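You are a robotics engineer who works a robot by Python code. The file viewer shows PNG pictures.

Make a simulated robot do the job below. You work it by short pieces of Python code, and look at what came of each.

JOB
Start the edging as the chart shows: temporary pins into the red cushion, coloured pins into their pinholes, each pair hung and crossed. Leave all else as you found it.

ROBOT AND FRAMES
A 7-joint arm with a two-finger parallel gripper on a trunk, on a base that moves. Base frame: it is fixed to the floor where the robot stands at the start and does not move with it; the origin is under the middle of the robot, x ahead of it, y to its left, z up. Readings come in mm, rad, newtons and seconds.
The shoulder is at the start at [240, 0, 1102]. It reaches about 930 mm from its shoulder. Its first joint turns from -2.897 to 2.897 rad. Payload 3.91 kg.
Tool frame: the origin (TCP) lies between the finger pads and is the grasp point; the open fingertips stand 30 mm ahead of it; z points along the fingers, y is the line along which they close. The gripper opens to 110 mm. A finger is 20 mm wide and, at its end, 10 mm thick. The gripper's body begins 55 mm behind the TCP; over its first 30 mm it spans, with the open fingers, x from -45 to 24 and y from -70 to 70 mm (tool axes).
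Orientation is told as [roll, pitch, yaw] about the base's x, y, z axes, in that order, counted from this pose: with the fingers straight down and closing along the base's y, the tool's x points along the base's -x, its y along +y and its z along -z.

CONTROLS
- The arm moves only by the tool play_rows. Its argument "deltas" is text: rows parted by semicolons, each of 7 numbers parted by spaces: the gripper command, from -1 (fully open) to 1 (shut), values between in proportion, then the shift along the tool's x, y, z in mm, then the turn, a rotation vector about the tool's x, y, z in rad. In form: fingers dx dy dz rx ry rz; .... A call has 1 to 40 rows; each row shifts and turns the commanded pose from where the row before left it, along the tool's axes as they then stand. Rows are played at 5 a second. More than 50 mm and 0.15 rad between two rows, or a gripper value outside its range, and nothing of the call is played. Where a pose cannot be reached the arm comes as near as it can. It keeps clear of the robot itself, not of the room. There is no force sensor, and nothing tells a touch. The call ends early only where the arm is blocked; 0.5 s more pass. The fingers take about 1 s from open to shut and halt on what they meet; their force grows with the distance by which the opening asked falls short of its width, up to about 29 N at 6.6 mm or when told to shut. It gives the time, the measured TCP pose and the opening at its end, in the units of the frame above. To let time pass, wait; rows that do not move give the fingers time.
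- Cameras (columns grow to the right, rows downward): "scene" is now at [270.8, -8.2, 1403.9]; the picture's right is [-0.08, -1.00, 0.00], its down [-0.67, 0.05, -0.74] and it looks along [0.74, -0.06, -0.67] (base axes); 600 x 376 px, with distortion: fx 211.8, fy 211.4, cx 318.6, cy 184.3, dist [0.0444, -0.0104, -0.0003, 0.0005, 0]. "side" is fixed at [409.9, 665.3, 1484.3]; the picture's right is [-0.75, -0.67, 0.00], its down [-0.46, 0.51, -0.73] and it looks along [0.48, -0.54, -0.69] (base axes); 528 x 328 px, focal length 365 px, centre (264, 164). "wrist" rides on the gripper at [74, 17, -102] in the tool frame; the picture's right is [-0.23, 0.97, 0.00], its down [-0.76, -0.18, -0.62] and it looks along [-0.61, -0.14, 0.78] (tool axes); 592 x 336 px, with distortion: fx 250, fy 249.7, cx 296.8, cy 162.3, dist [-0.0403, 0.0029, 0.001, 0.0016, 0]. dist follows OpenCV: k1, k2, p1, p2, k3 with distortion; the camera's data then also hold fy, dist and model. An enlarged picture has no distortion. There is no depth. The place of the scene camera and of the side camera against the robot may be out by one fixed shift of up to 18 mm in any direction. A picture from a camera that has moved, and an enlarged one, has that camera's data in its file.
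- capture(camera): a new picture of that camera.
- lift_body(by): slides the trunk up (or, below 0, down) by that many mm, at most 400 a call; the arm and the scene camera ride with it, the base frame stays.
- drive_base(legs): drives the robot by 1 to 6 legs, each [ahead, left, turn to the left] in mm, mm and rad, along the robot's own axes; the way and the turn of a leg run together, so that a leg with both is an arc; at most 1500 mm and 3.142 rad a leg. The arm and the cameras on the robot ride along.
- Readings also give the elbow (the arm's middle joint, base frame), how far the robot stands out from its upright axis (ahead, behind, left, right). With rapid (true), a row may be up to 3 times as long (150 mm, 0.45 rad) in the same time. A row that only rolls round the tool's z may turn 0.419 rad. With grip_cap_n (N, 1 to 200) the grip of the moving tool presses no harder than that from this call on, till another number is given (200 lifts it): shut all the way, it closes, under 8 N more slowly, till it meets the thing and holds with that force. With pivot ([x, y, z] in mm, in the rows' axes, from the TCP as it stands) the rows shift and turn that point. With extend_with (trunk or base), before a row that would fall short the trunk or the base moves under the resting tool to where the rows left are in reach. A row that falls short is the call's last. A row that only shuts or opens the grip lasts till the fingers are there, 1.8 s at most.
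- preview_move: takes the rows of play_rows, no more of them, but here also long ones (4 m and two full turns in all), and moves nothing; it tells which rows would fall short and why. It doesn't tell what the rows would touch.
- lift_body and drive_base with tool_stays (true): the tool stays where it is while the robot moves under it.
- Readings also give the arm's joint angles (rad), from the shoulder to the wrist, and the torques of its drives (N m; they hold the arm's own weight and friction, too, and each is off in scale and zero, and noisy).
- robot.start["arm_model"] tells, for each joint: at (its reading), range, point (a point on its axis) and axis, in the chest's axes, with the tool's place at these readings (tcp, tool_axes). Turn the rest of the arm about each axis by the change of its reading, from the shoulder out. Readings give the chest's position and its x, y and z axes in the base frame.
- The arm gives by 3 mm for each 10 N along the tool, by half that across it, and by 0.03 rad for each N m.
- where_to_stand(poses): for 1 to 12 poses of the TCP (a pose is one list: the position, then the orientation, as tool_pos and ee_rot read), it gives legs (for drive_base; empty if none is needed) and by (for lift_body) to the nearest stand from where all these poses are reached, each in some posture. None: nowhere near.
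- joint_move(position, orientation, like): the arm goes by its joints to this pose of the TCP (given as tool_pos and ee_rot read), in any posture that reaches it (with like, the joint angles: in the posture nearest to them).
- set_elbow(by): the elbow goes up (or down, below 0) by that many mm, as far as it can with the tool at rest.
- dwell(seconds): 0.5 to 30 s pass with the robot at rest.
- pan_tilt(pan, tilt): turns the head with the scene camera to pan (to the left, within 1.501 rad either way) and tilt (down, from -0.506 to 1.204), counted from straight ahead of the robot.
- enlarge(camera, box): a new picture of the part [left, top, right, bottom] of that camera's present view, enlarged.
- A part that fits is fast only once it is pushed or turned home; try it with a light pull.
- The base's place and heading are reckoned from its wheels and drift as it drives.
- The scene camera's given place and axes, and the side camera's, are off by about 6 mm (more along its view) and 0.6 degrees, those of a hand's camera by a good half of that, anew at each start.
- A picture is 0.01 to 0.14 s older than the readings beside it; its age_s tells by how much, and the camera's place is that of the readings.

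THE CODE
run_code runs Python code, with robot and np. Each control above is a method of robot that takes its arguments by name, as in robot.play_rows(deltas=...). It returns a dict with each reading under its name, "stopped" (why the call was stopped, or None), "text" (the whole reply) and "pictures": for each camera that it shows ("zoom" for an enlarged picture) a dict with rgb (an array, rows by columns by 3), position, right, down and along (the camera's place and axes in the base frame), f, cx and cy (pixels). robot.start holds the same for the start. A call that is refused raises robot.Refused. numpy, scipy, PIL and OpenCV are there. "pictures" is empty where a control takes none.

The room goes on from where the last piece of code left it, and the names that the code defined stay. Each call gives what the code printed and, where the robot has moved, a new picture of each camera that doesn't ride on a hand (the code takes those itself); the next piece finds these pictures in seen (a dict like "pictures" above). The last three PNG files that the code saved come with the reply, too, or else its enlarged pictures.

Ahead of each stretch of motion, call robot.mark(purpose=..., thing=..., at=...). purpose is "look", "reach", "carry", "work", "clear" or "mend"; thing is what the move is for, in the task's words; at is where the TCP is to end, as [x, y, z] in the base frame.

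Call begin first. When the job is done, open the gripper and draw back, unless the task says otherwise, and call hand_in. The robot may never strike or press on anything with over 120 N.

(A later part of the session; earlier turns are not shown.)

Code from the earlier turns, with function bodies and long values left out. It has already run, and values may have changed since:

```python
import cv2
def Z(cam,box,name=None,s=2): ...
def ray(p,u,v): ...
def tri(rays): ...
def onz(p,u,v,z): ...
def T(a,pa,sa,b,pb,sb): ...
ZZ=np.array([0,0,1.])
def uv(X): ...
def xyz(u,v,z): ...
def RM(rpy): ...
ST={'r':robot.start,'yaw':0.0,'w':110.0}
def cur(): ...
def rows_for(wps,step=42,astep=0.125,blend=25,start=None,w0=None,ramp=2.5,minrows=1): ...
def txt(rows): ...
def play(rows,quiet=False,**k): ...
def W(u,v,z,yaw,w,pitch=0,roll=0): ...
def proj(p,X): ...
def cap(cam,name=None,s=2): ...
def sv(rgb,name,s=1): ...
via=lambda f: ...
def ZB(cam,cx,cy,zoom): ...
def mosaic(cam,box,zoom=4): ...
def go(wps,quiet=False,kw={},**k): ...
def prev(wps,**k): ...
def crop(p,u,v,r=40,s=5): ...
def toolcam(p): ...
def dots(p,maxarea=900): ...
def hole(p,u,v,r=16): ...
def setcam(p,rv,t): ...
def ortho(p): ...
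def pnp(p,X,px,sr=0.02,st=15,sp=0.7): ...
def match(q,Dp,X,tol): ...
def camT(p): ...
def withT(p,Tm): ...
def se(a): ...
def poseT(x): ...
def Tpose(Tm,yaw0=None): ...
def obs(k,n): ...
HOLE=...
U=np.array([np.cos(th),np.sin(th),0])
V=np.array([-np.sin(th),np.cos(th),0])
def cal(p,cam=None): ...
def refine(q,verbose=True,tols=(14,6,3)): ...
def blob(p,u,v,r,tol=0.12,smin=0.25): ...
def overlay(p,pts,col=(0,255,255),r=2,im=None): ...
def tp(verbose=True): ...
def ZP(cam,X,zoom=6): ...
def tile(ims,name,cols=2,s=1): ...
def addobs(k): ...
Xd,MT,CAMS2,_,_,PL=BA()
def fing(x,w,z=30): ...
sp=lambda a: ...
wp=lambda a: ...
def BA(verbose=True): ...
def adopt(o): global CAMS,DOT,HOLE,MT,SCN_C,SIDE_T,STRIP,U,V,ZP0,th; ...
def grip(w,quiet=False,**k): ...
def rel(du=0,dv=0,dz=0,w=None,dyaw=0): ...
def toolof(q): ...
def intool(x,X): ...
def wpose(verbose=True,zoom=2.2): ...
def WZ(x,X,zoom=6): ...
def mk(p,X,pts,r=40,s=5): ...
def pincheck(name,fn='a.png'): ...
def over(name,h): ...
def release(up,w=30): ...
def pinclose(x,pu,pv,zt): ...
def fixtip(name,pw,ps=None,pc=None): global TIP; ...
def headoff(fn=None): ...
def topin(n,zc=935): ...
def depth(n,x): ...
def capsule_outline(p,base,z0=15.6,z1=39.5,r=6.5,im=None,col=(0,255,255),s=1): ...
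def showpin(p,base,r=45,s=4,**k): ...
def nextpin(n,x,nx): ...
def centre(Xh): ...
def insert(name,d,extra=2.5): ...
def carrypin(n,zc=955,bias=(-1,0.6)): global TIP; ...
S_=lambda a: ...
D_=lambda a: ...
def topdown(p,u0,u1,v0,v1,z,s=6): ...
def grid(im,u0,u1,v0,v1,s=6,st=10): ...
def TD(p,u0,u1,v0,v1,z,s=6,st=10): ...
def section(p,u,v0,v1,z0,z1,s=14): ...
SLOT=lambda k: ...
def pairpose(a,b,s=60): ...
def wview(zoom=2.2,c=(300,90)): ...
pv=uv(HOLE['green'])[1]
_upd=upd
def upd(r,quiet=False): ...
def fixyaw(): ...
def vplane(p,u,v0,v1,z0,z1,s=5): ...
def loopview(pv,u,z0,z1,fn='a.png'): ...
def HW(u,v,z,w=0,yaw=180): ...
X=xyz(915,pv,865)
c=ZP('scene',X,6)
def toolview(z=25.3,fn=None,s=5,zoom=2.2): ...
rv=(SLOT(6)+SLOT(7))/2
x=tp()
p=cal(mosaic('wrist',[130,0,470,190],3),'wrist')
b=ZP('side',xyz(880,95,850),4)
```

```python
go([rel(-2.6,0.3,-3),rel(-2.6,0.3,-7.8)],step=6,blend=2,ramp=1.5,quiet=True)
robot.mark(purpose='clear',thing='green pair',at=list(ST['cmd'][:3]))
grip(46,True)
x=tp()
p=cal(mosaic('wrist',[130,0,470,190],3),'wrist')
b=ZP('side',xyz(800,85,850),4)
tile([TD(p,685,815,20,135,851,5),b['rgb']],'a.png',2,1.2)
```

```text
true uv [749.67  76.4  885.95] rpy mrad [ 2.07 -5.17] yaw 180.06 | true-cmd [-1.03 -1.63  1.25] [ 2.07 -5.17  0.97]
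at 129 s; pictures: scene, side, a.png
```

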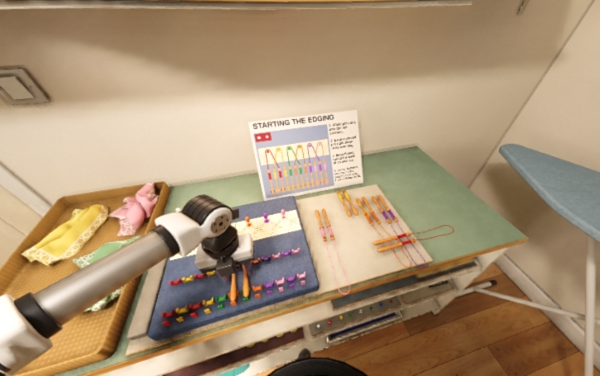

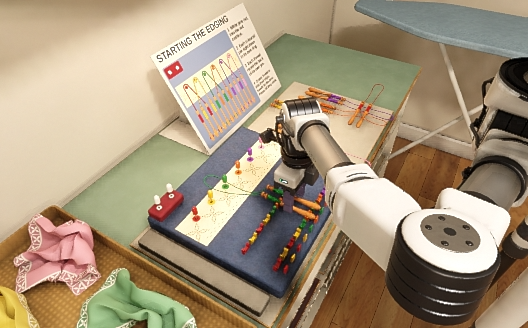

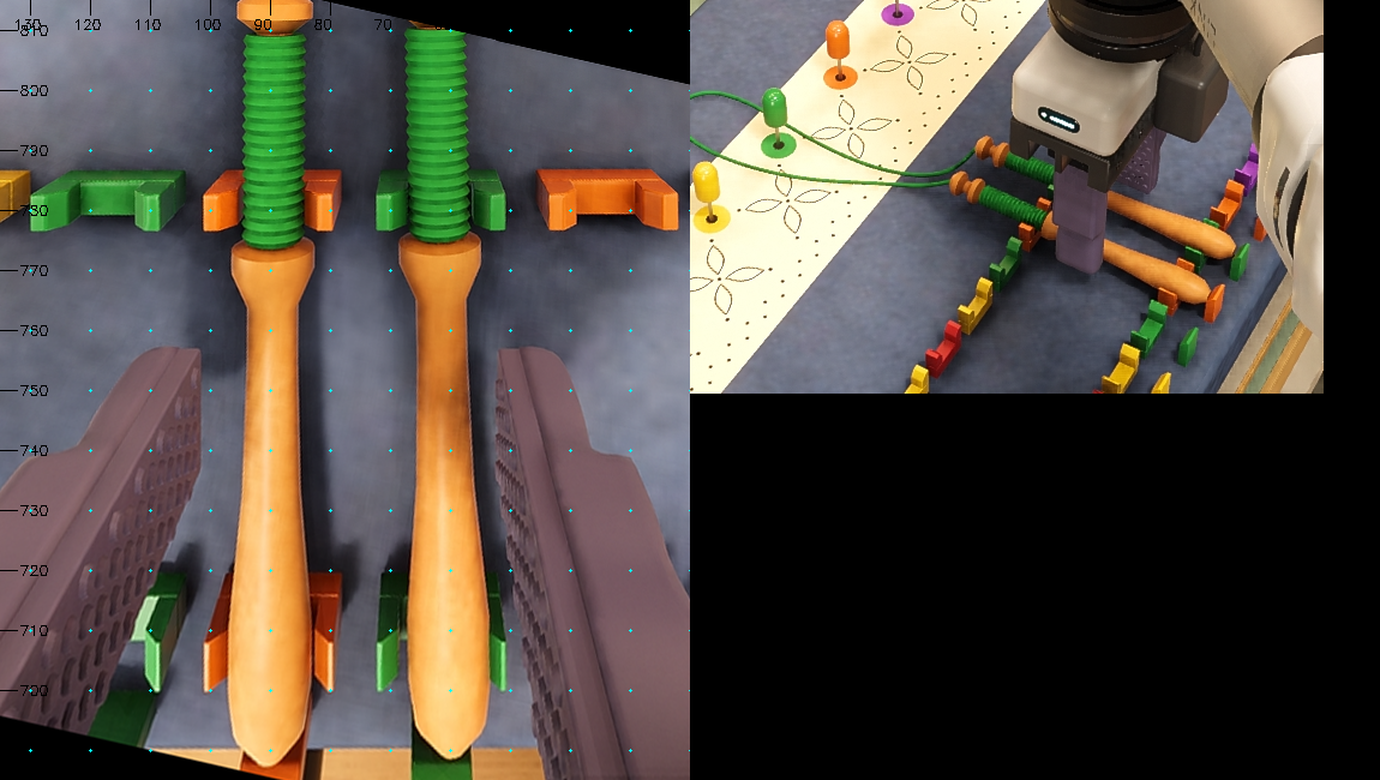

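```python
c=uv(ST['cmd'][:3])
ou,ov=840.5,-352.6
wps=[W(c[0],c[1],925,180,46),W(ou,ov+2,905,-0.8,15.5),W(ou,ov+2,858,-0.8,15.5)]
prev(wps,blend=[15,25])
robot.mark(purpose='reach',thing='orange bobbin caught in the yellow loop',at=list(xyz(ou,ov,831)))
go(wps,blend=[15,25],step=45,astep=0.14,quiet=True);fixyaw()
x=tp();print(ST['r']['grip_width'],ST['r']['joint angles'])
p=cal(mosaic('wrist',[130,0,470,190],3),'wrist')
tile([TD(p,790,920,-425,-305,805.3,6)],'a.png',1,1)
```

```text
30 every row is in reach
true uv [ 841.57 -351.99  856.69] rpy mrad [3.52 4.81] yaw -0.8 | true-cmd [ 1.07 -1.39 -1.31] [ 3.52  4.81 -0.09]
15.4 [-0.403, 1.587, 1.684, 1.691, 1.566, 1.461, 1.672]
at 135 s; pictures: scene, side, a.png
```

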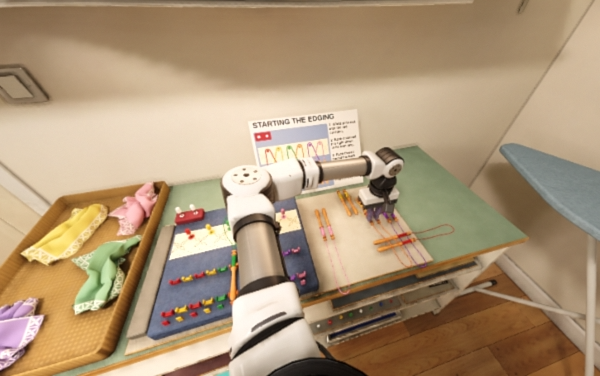

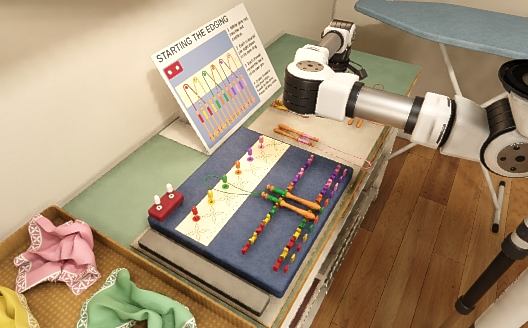

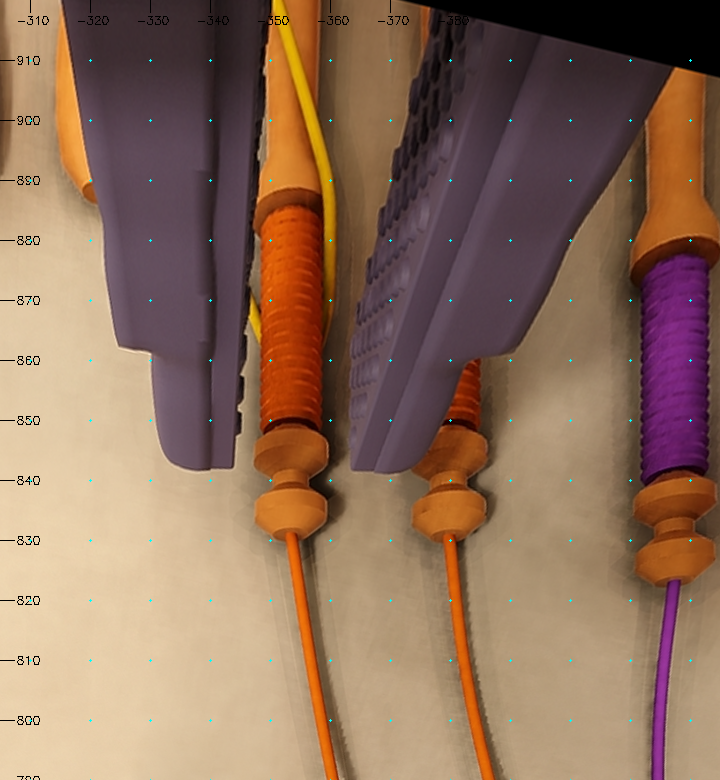

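```python
go([rel(-2.5,-1.5,-10),rel(-2.5,-1.5,-25.5)],step=14,blend=4,quiet=True)
x=tp()
r=grip(0,True,grip_cap_n=20);print('w',r['grip_width'])
robot.mark(purpose='work',thing='orange bobbin: slide it out of the yellow loop',at=list(ST['cmd'][:3]+xyz(-108,0,22)))
go([rel(0,0,5),rel(-26,0.4,6),rel(-56,0.8,22),rel(-108,1.5,22)],blend=[3,8,10],step=13,ramp=2,quiet=True)
print('w',ST['r']['grip_width'])
c=ZP('scene',xyz(850,-350,805),5);b=ZP('side',xyz(890,-350,805),5)
tile([c,b],'a.png',1,2)
```

```text
true uv [ 836.99 -354.06  830.03] rpy mrad [2.23 5.88] yaw -0.79 | true-cmd [-1.01 -1.96 -2.47] [2.23 5.88 0.13]
w 11.1
w 11.1
at 140 s; pictures: scene, side, a.png
```

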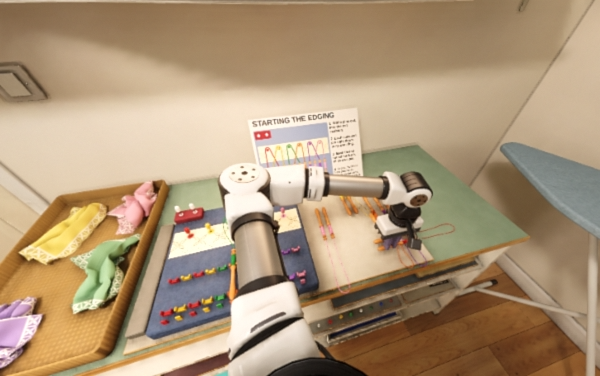

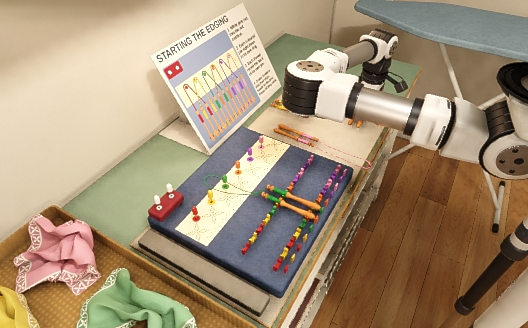

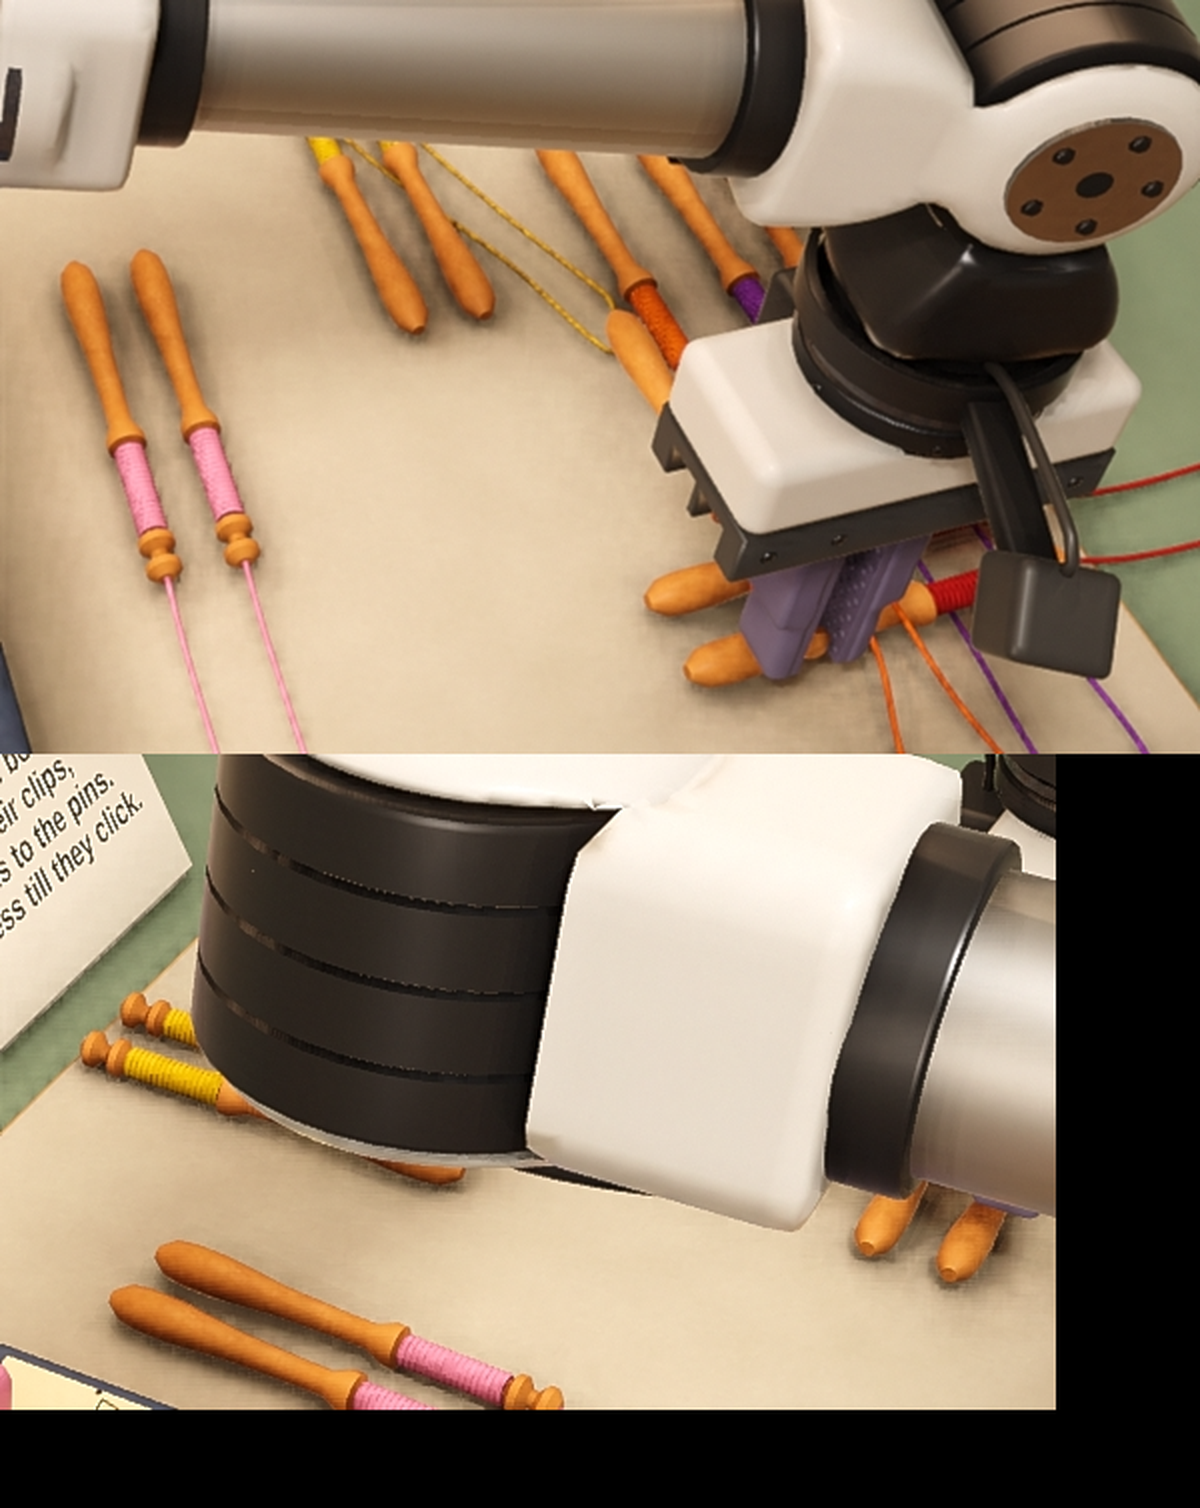

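```python
c=ZP('scene',xyz(880,-350,805),6)
cc=proj(c,xyz(885,-350,803))[0]
tile([crop(c,*cc,90,4),TD(c,840,980,-395,-300,800,5),wview(1.6)['rgb']],'a.png',3,1)
```

```text
at 140 s; pictures: none, as the robot has not moved
```

View /workdir/runs/start0/a.png

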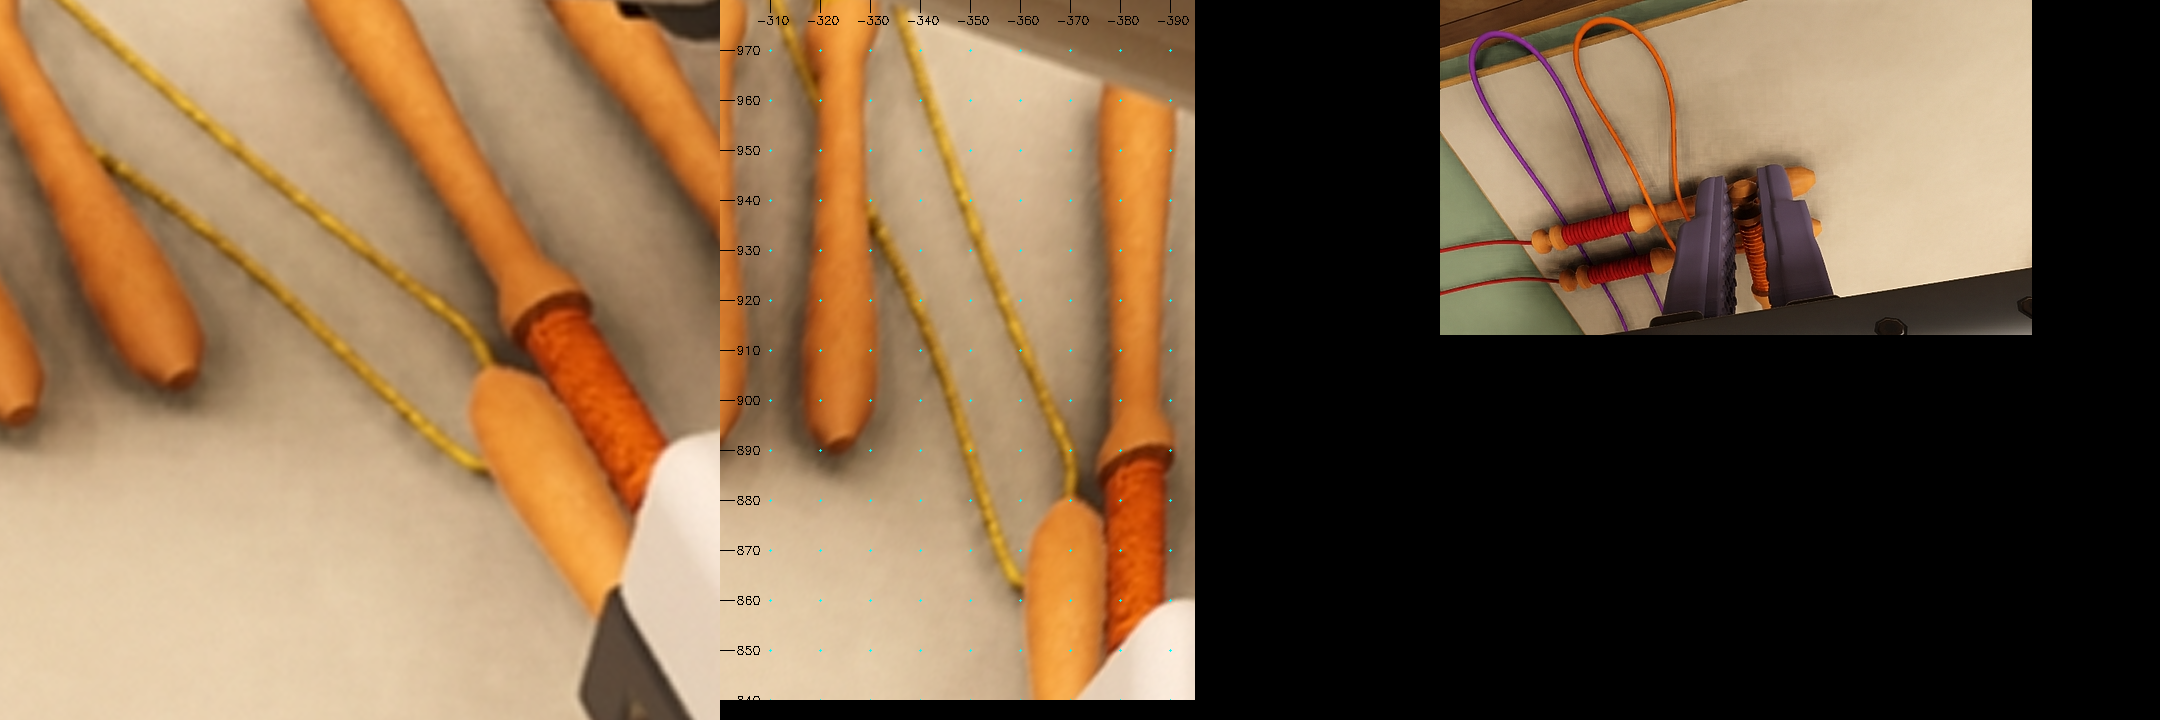

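```python
robot.mark(purpose='carry',thing='orange bobbin: back beside its partner, over the yellow thread',at=list(ST['cmd'][:3]+xyz(109,-1.5,-21)))
go([rel(109,-1.3,2,dyaw=-4.5),rel(109,-1.3,-20.5,dyaw=-4.5)],blend=10,step=25,quiet=True)
x=tp()
grip(15.5,True)
robot.mark(purpose='reach',thing='orange pair',at=list(xyz(907,-370,831)))
c=uv(ST['cmd'][:3])
go([rel(0,0,22),W(907,-368,868,-2,44)],blend=8,step=25,quiet=True)
x=tp()
p=cal(mosaic('wrist',[130,0,470,190],3),'wrist')
tile([TD(p,835,985,-430,-305,805.5,6)],'b.png',1,1)
```

```text
true uv [ 839.36 -353.14  832.51] rpy mrad [ 2.07 -0.58] yaw -5.44 | true-cmd [ 0.36 -1.24 -1.49] [ 2.07 -0.58 -2.37]
true uv [ 908.4  -370.29  866.54] rpy mrad [0.95 6.06] yaw -2.08 | true-cmd [ 1.4  -2.29 -1.46] [ 0.95  6.06 -1.47]
at 145 s; pictures: scene, side, b.png
```

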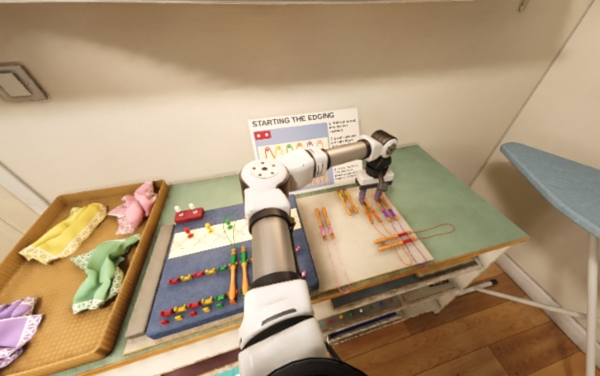

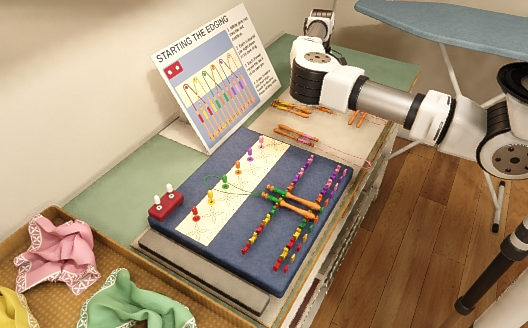

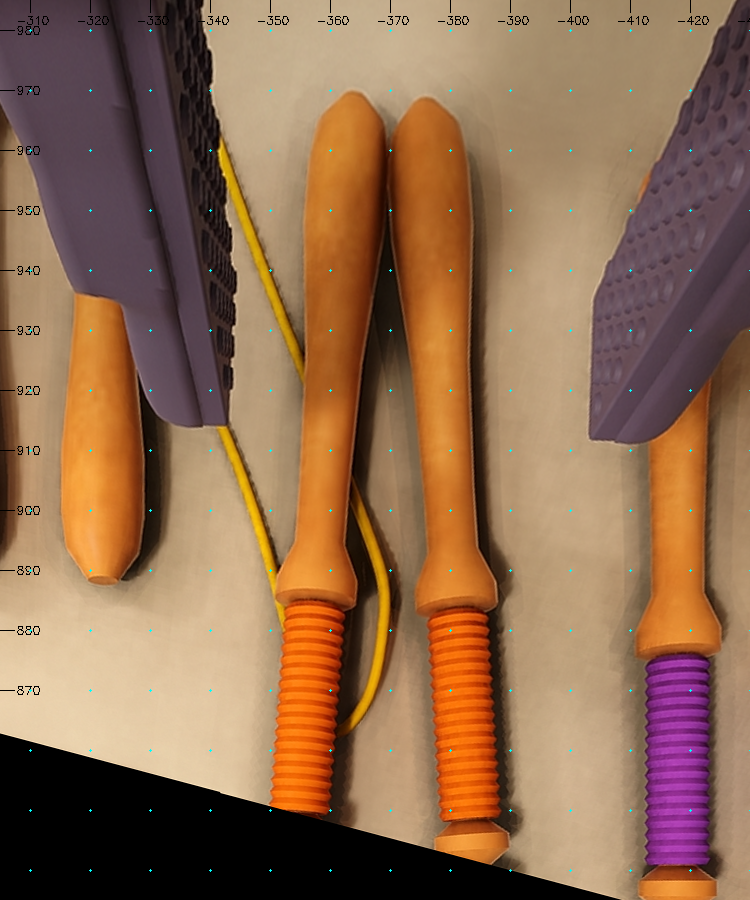

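```python
go([rel(0.8,1.0,-15,w=39,dyaw=1.4),rel(0.8,1.0,-34,w=37,dyaw=1.4)],step=18,blend=6,quiet=True)
x=tp()
r=grip(0,True,grip_cap_n=12);print('w',r['grip_width'])
i0=wview()
robot.mark(purpose='carry',thing='orange pair to its pin',at=list(xyz(889,uv(HOLE['orange'])[1],1075)))
go([rel(-6,0,45)],step=20,quiet=True);print('w',ST['r']['grip_width'])
tile([i0,wview(),ZP('scene',xyz(850,-360,805),4)],'a.png',2,1.4)
```

```text
true uv [ 906.33 -368.98  832.64] rpy mrad [4.53 6.5 ] yaw -0.38 | true-cmd [-1.47 -1.98 -1.36] [4.53 6.5  3.78]
w 21.0
w 21.0
at 155 s; pictures: scene, side, a.png
```

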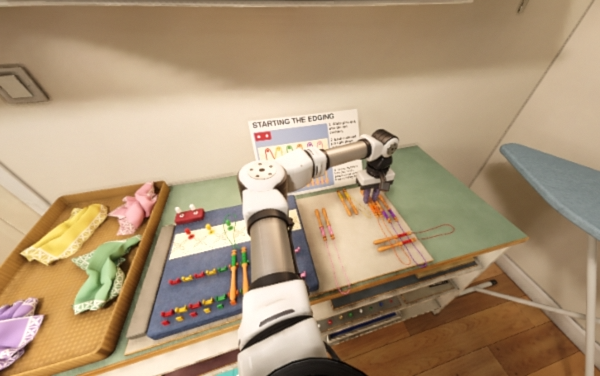

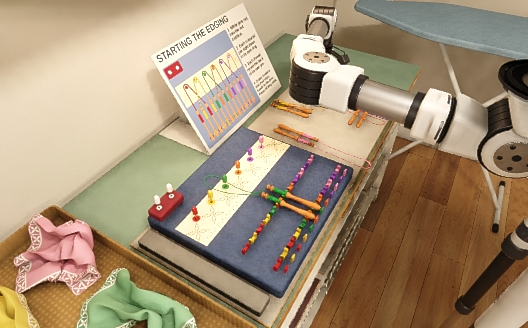

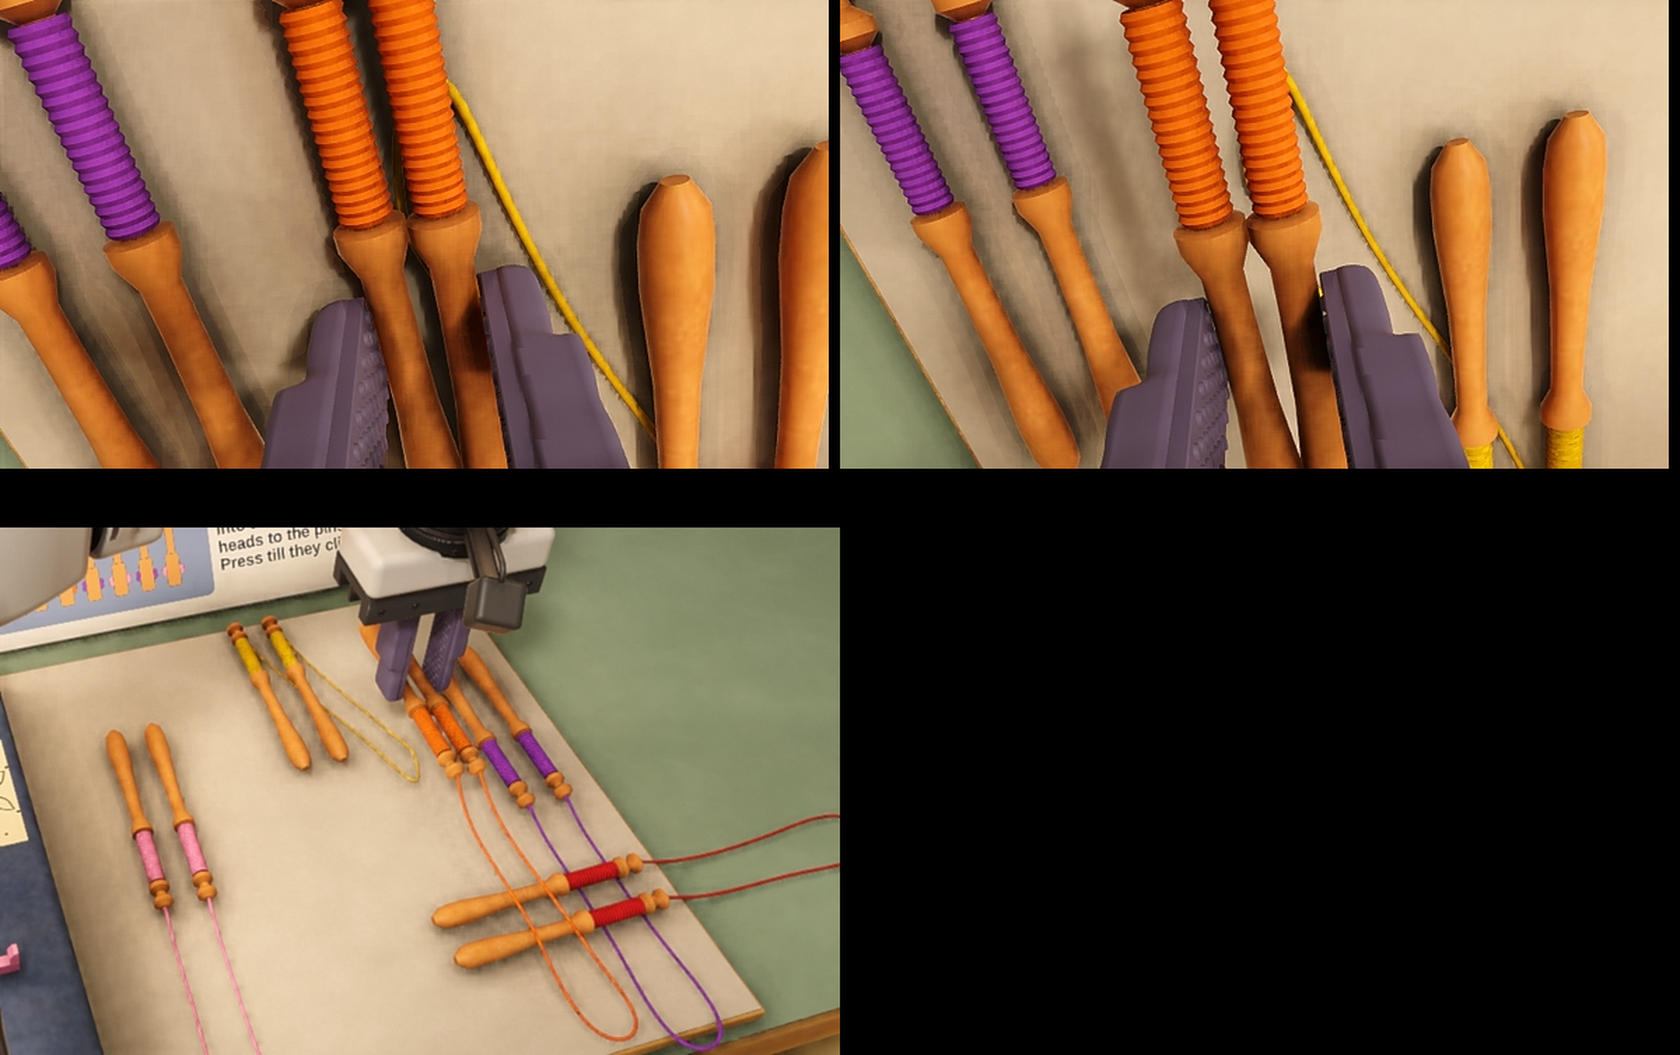

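```python
pv=uv(HOLE['orange'])[1]
wps=[W(815,-372,1005,0,0),W(815,-270,1075,50,0),HW(962,pv+1.5,1050)]
prev(wps,blend=[40,60],step=42,astep=0.12,ramp=4)
go(wps,blend=[40,60],step=42,astep=0.12,ramp=4,quiet=True);fixyaw()
x=tp();print('w',ST['r']['grip_width'])
X=xyz(950,pv,950)
b=ZP('side',X,2.6)
b2,c2=loopview(pv,961,860,1010,'b.png')
tile([b,toolview()],'a.png',2,1.3)
```

```text
34 every row is in reach
true uv [ 885.53   48.91 1073.15] rpy mrad [ 1.42 -1.  ] yaw 179.83 | true-cmd [-0.47 -1.28 -2.35] [ 1.42 -1.   -3.01]
w 21.1
at 168 s; pictures: scene, side, b.png, a.png
```

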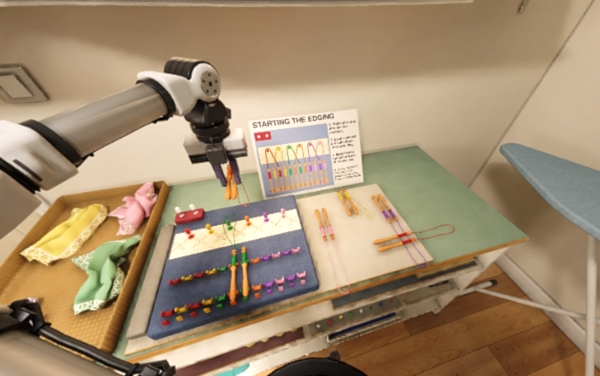

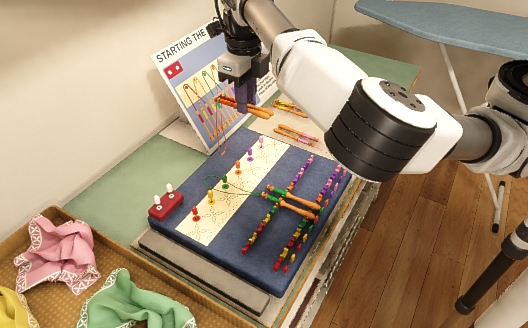

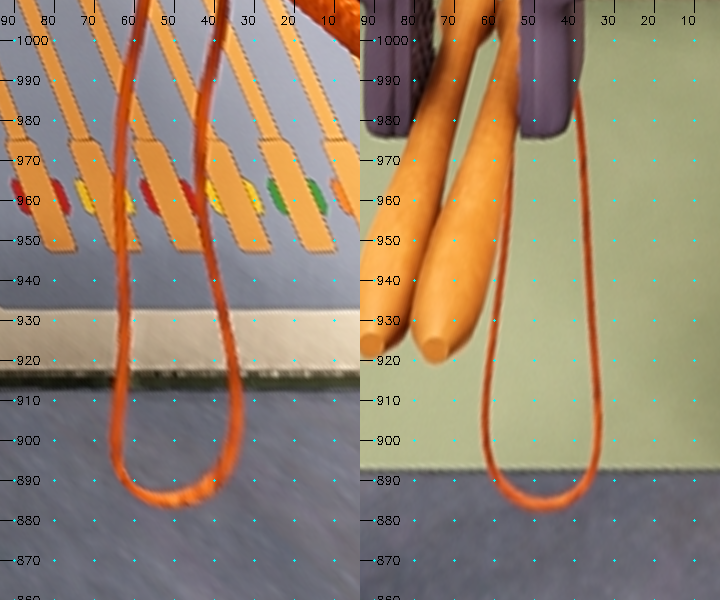

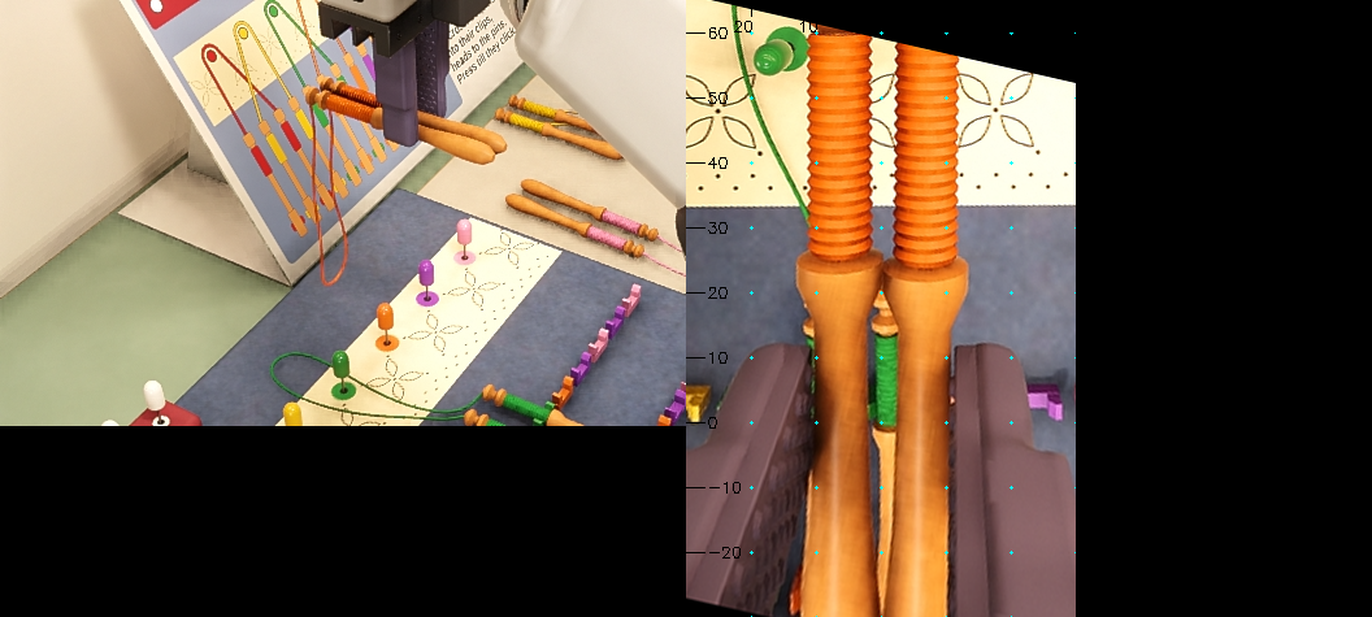

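```python
def hang(n,dv=1.5,u0=963):
    pv=uv(HOLE[n])[1]
    robot.mark(purpose='work',thing=n+' pair: hang the thread round the back of the '+n+' pin',at=HW(882,pv,925)[:3])
    go([HW(u0,pv+dv,996),HW(924,pv+dv,967),HW(882,pv+dv,925)],blend=[12,25],step=20,ramp=3,quiet=True);fixyaw()
    X=xyz(915,pv,865);tile([ZP('side',X,5),ZP('scene',X,6)],'a.png',2,1.2)
hang('orange')
```

```text
at 172 s; pictures: scene, side, a.png
```

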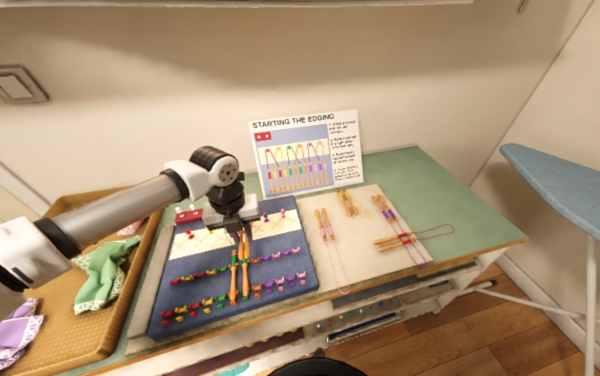

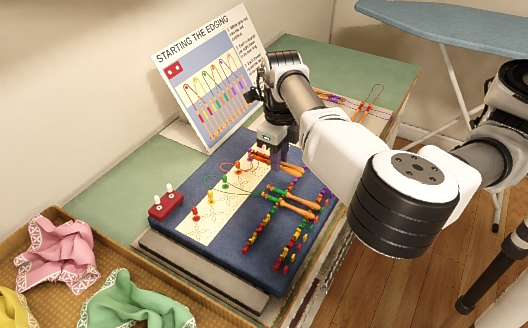

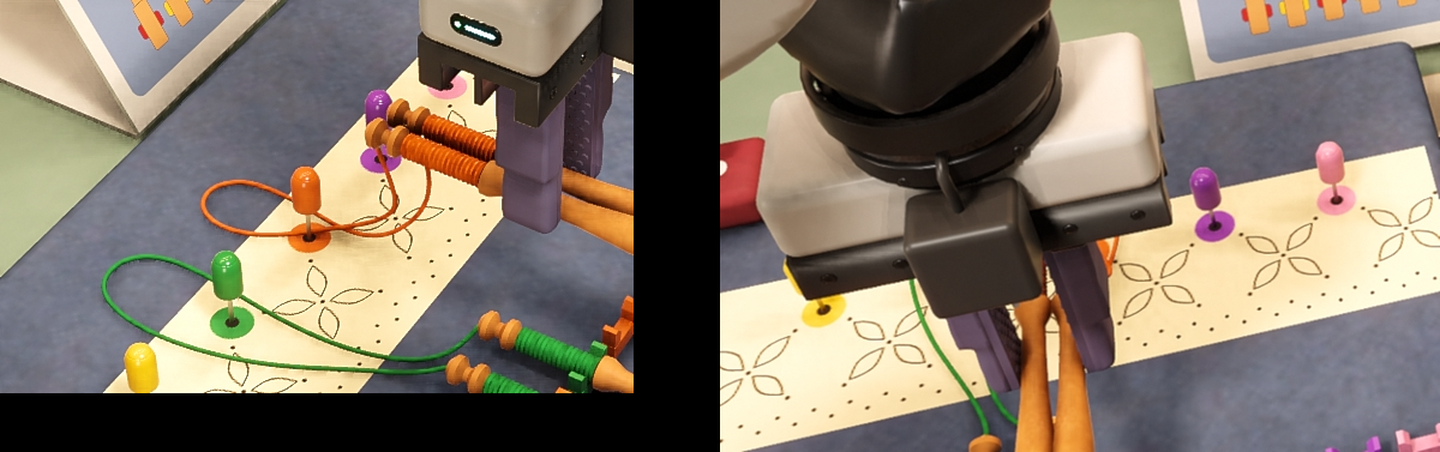

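```python
b=ZP('side',xyz(920,49,850),6);cc=proj(b,xyz(915,49,850))[0]
im=crop(b,*cc,100,5)
sv(im,'b.png')
```

```text
at 175 s; pictures: b.png
```

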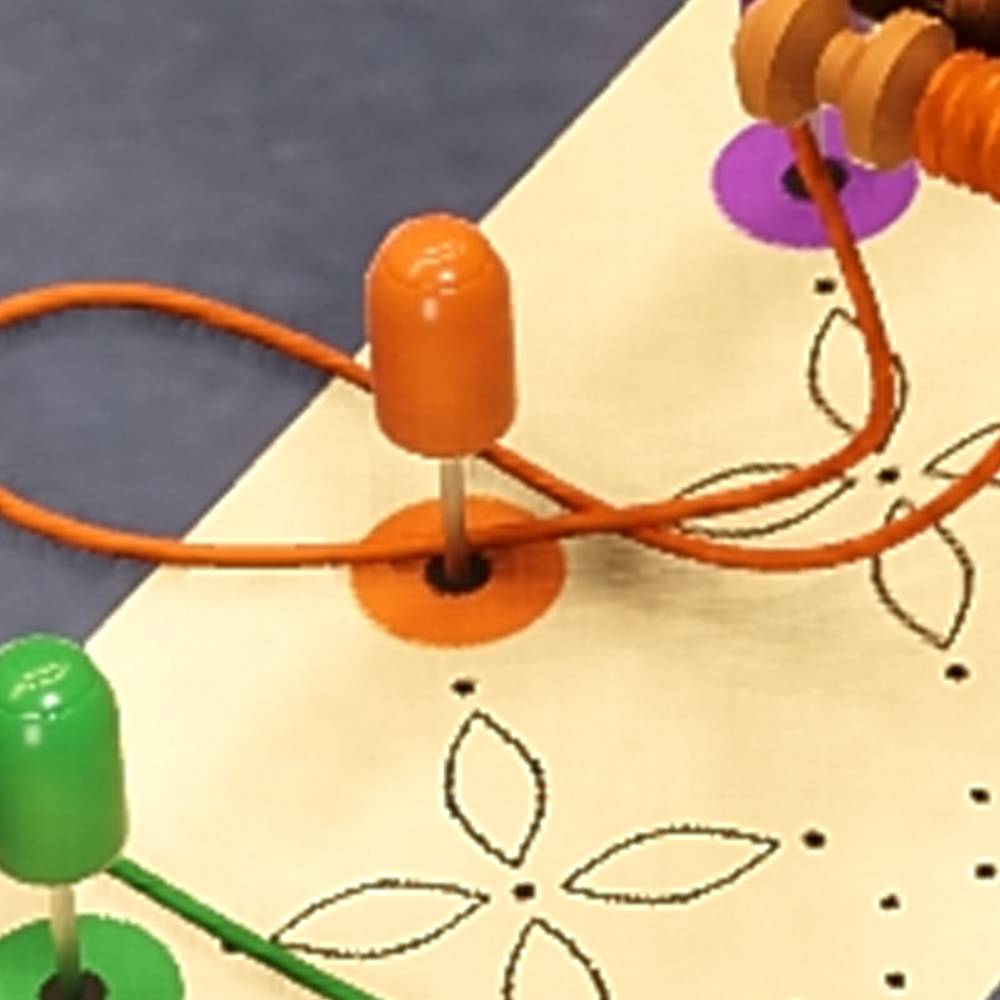

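```python
robot.mark(purpose='mend',thing='orange pair: lift the loop that missed its pin',at=HW(944,pv+2.5,1010)[:3])
go([HW(925,pv-1,985),HW(944,pv+2.5,1009)],blend=20,step=18,ramp=4,quiet=True)
x=tp()
b2,c2=loopview(pv,943,830,960,'b.png')
tile([b2,c2],'a.png',2,1.2)
```

```text
true uv [ 867.95   48.36 1032.32] rpy mrad [ 0.71 -3.07] yaw 179.85 | true-cmd [-0.05 -2.83 -2.18] [ 0.71 -3.07 -2.57]
at 179 s; pictures: scene, side, b.png, a.png
```

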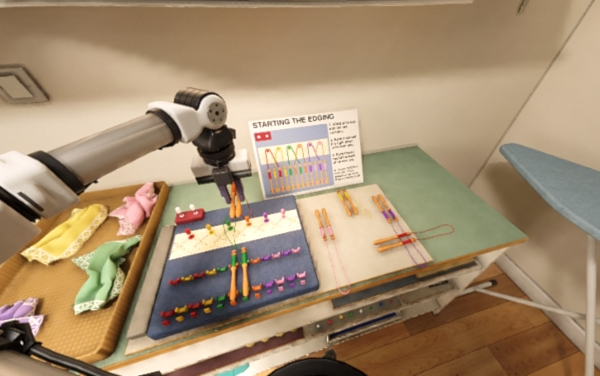

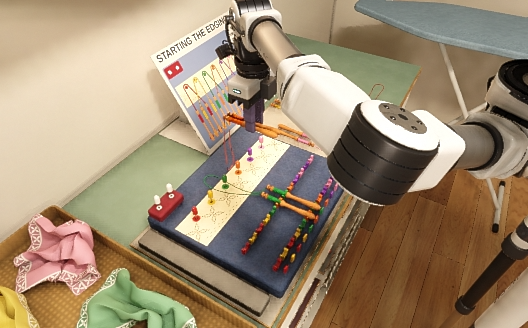

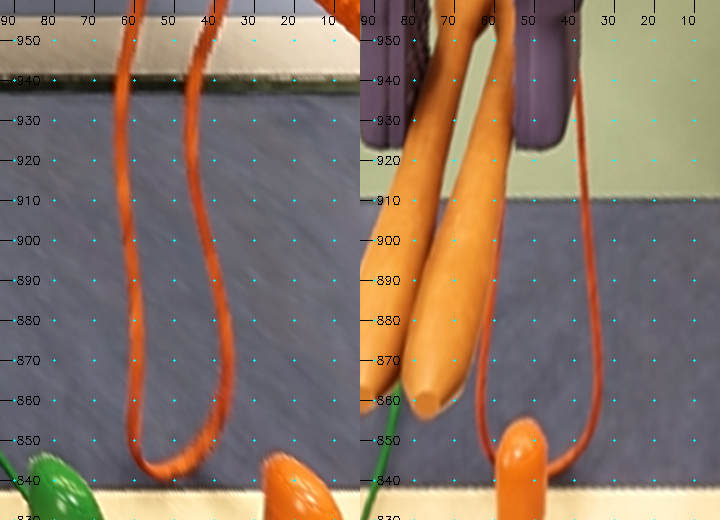

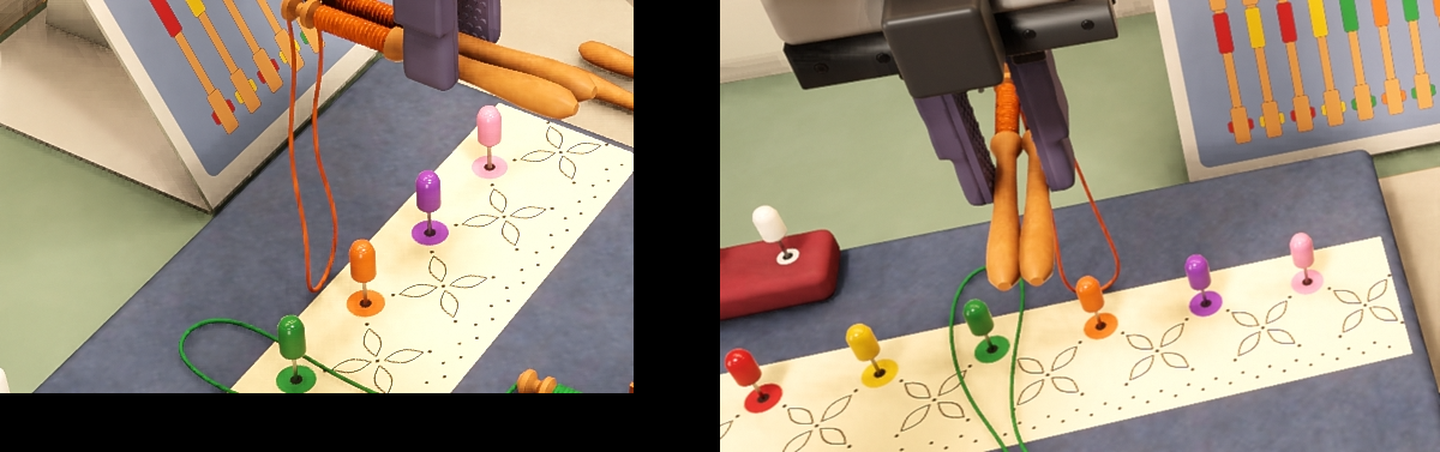

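```python
robot.mark(purpose='work',thing='orange pair: hang the thread round the back of the orange pin',at=HW(890,pv,965)[:3])
go([HW(936,pv+3,1001),HW(915,pv+3,990),HW(890,pv+3,965)],blend=[5,12],step=14,ramp=3,quiet=True)
X=xyz(915,pv,865);b=ZP('side',X,6);c=ZP('scene',X,6)
tile([crop(b,*proj(b,X)[0],130,3),crop(c,*proj(c,X)[0],130,3)],'a.png',2,1)
```

```text
at 184 s; pictures: scene, side, a.png
```

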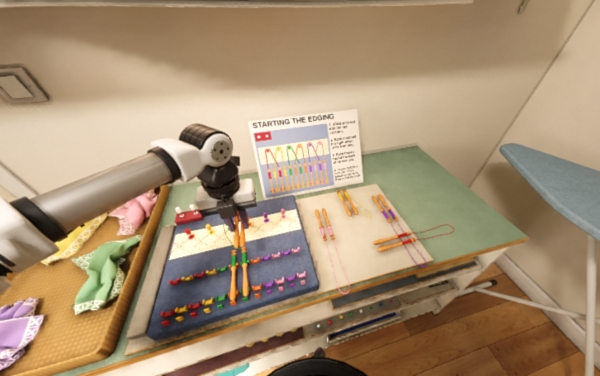

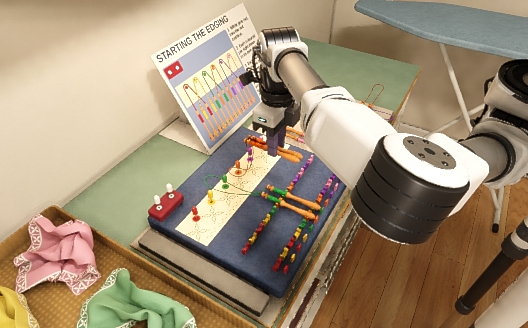

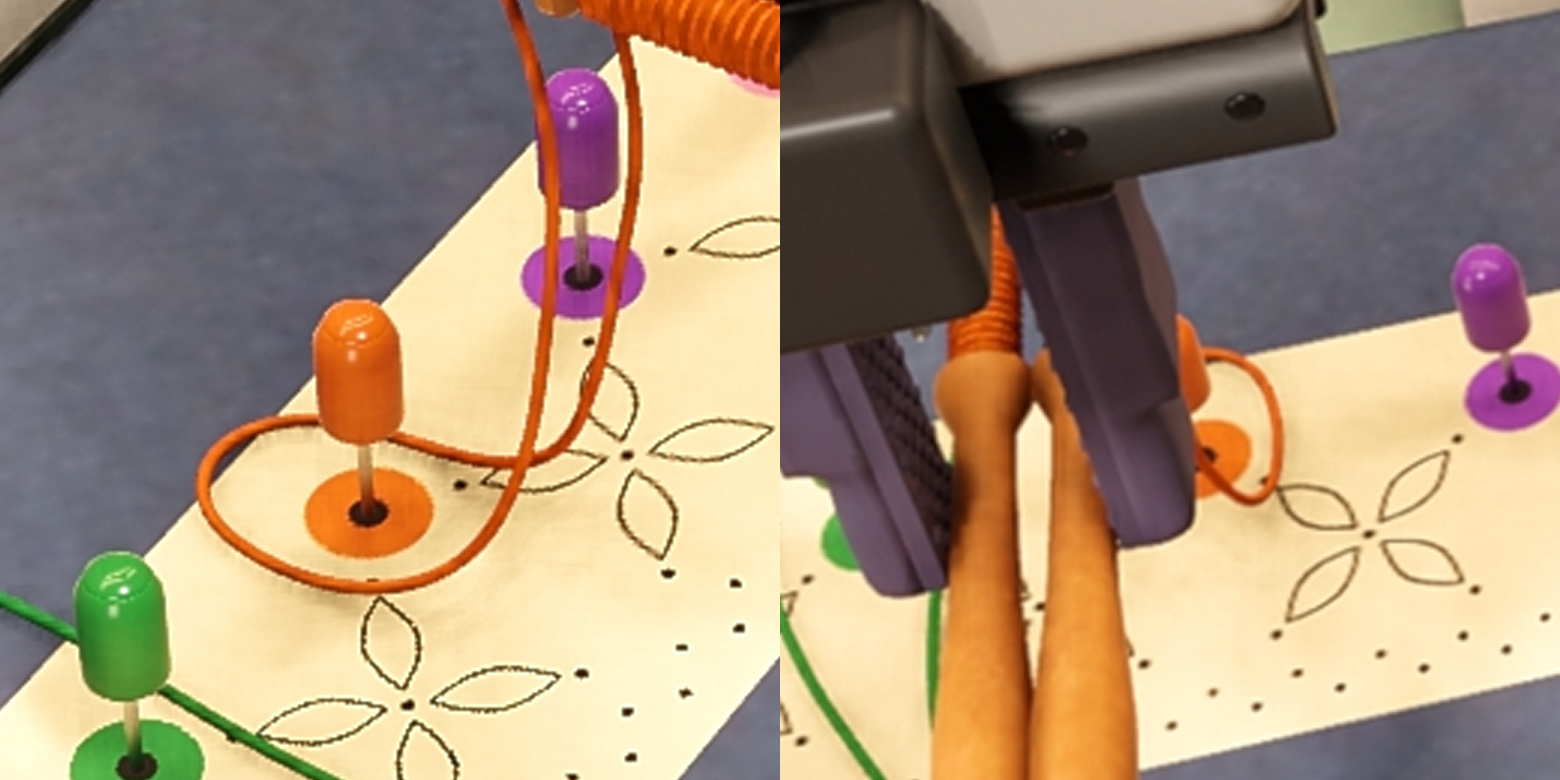

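```python
def lay(n,k,xc=26.2):
    rv=(SLOT(k)+SLOT(k+1))/2;pv=uv(HOLE[n])[1];uh=776.6-xc+76+1.0
    robot.mark(purpose='carry',thing=n+' pair: lay the bobbins in front of the pin',at=HW(uh,rv,861)[:3])
    go([HW(858,(pv+rv)/2,915),HW(uh,rv+1.5,880),HW(uh,rv+1.5,867)],blend=[15,6],step=18,ramp=2,quiet=True)
    x=tp()
    p=cal(mosaic('wrist',[130,0,470,190],3),'wrist')
    b=ZP('side',xyz(880,pv-10,850),4.5)
    tile([TD(p,685,815,rv-55,rv+55,854,5),TD(p,685,815,rv-55,rv+55,x[2]-ZB_,5)],'a.png',2);sv(b['rgb'],'b.png',1.6);print('ridge',rv)
    return x
ZB_=26.5
x=lay('orange',8,24.0)
```

```text
true uv [752.45  19.78 892.01] rpy mrad [ 1.94 -3.22] yaw 179.77 | true-cmd [-1.15 -2.4  -0.49] [ 1.94 -3.22 -4.08]
ridge 20.674999999999997
at 189 s; pictures: scene, side, a.png, b.png
```

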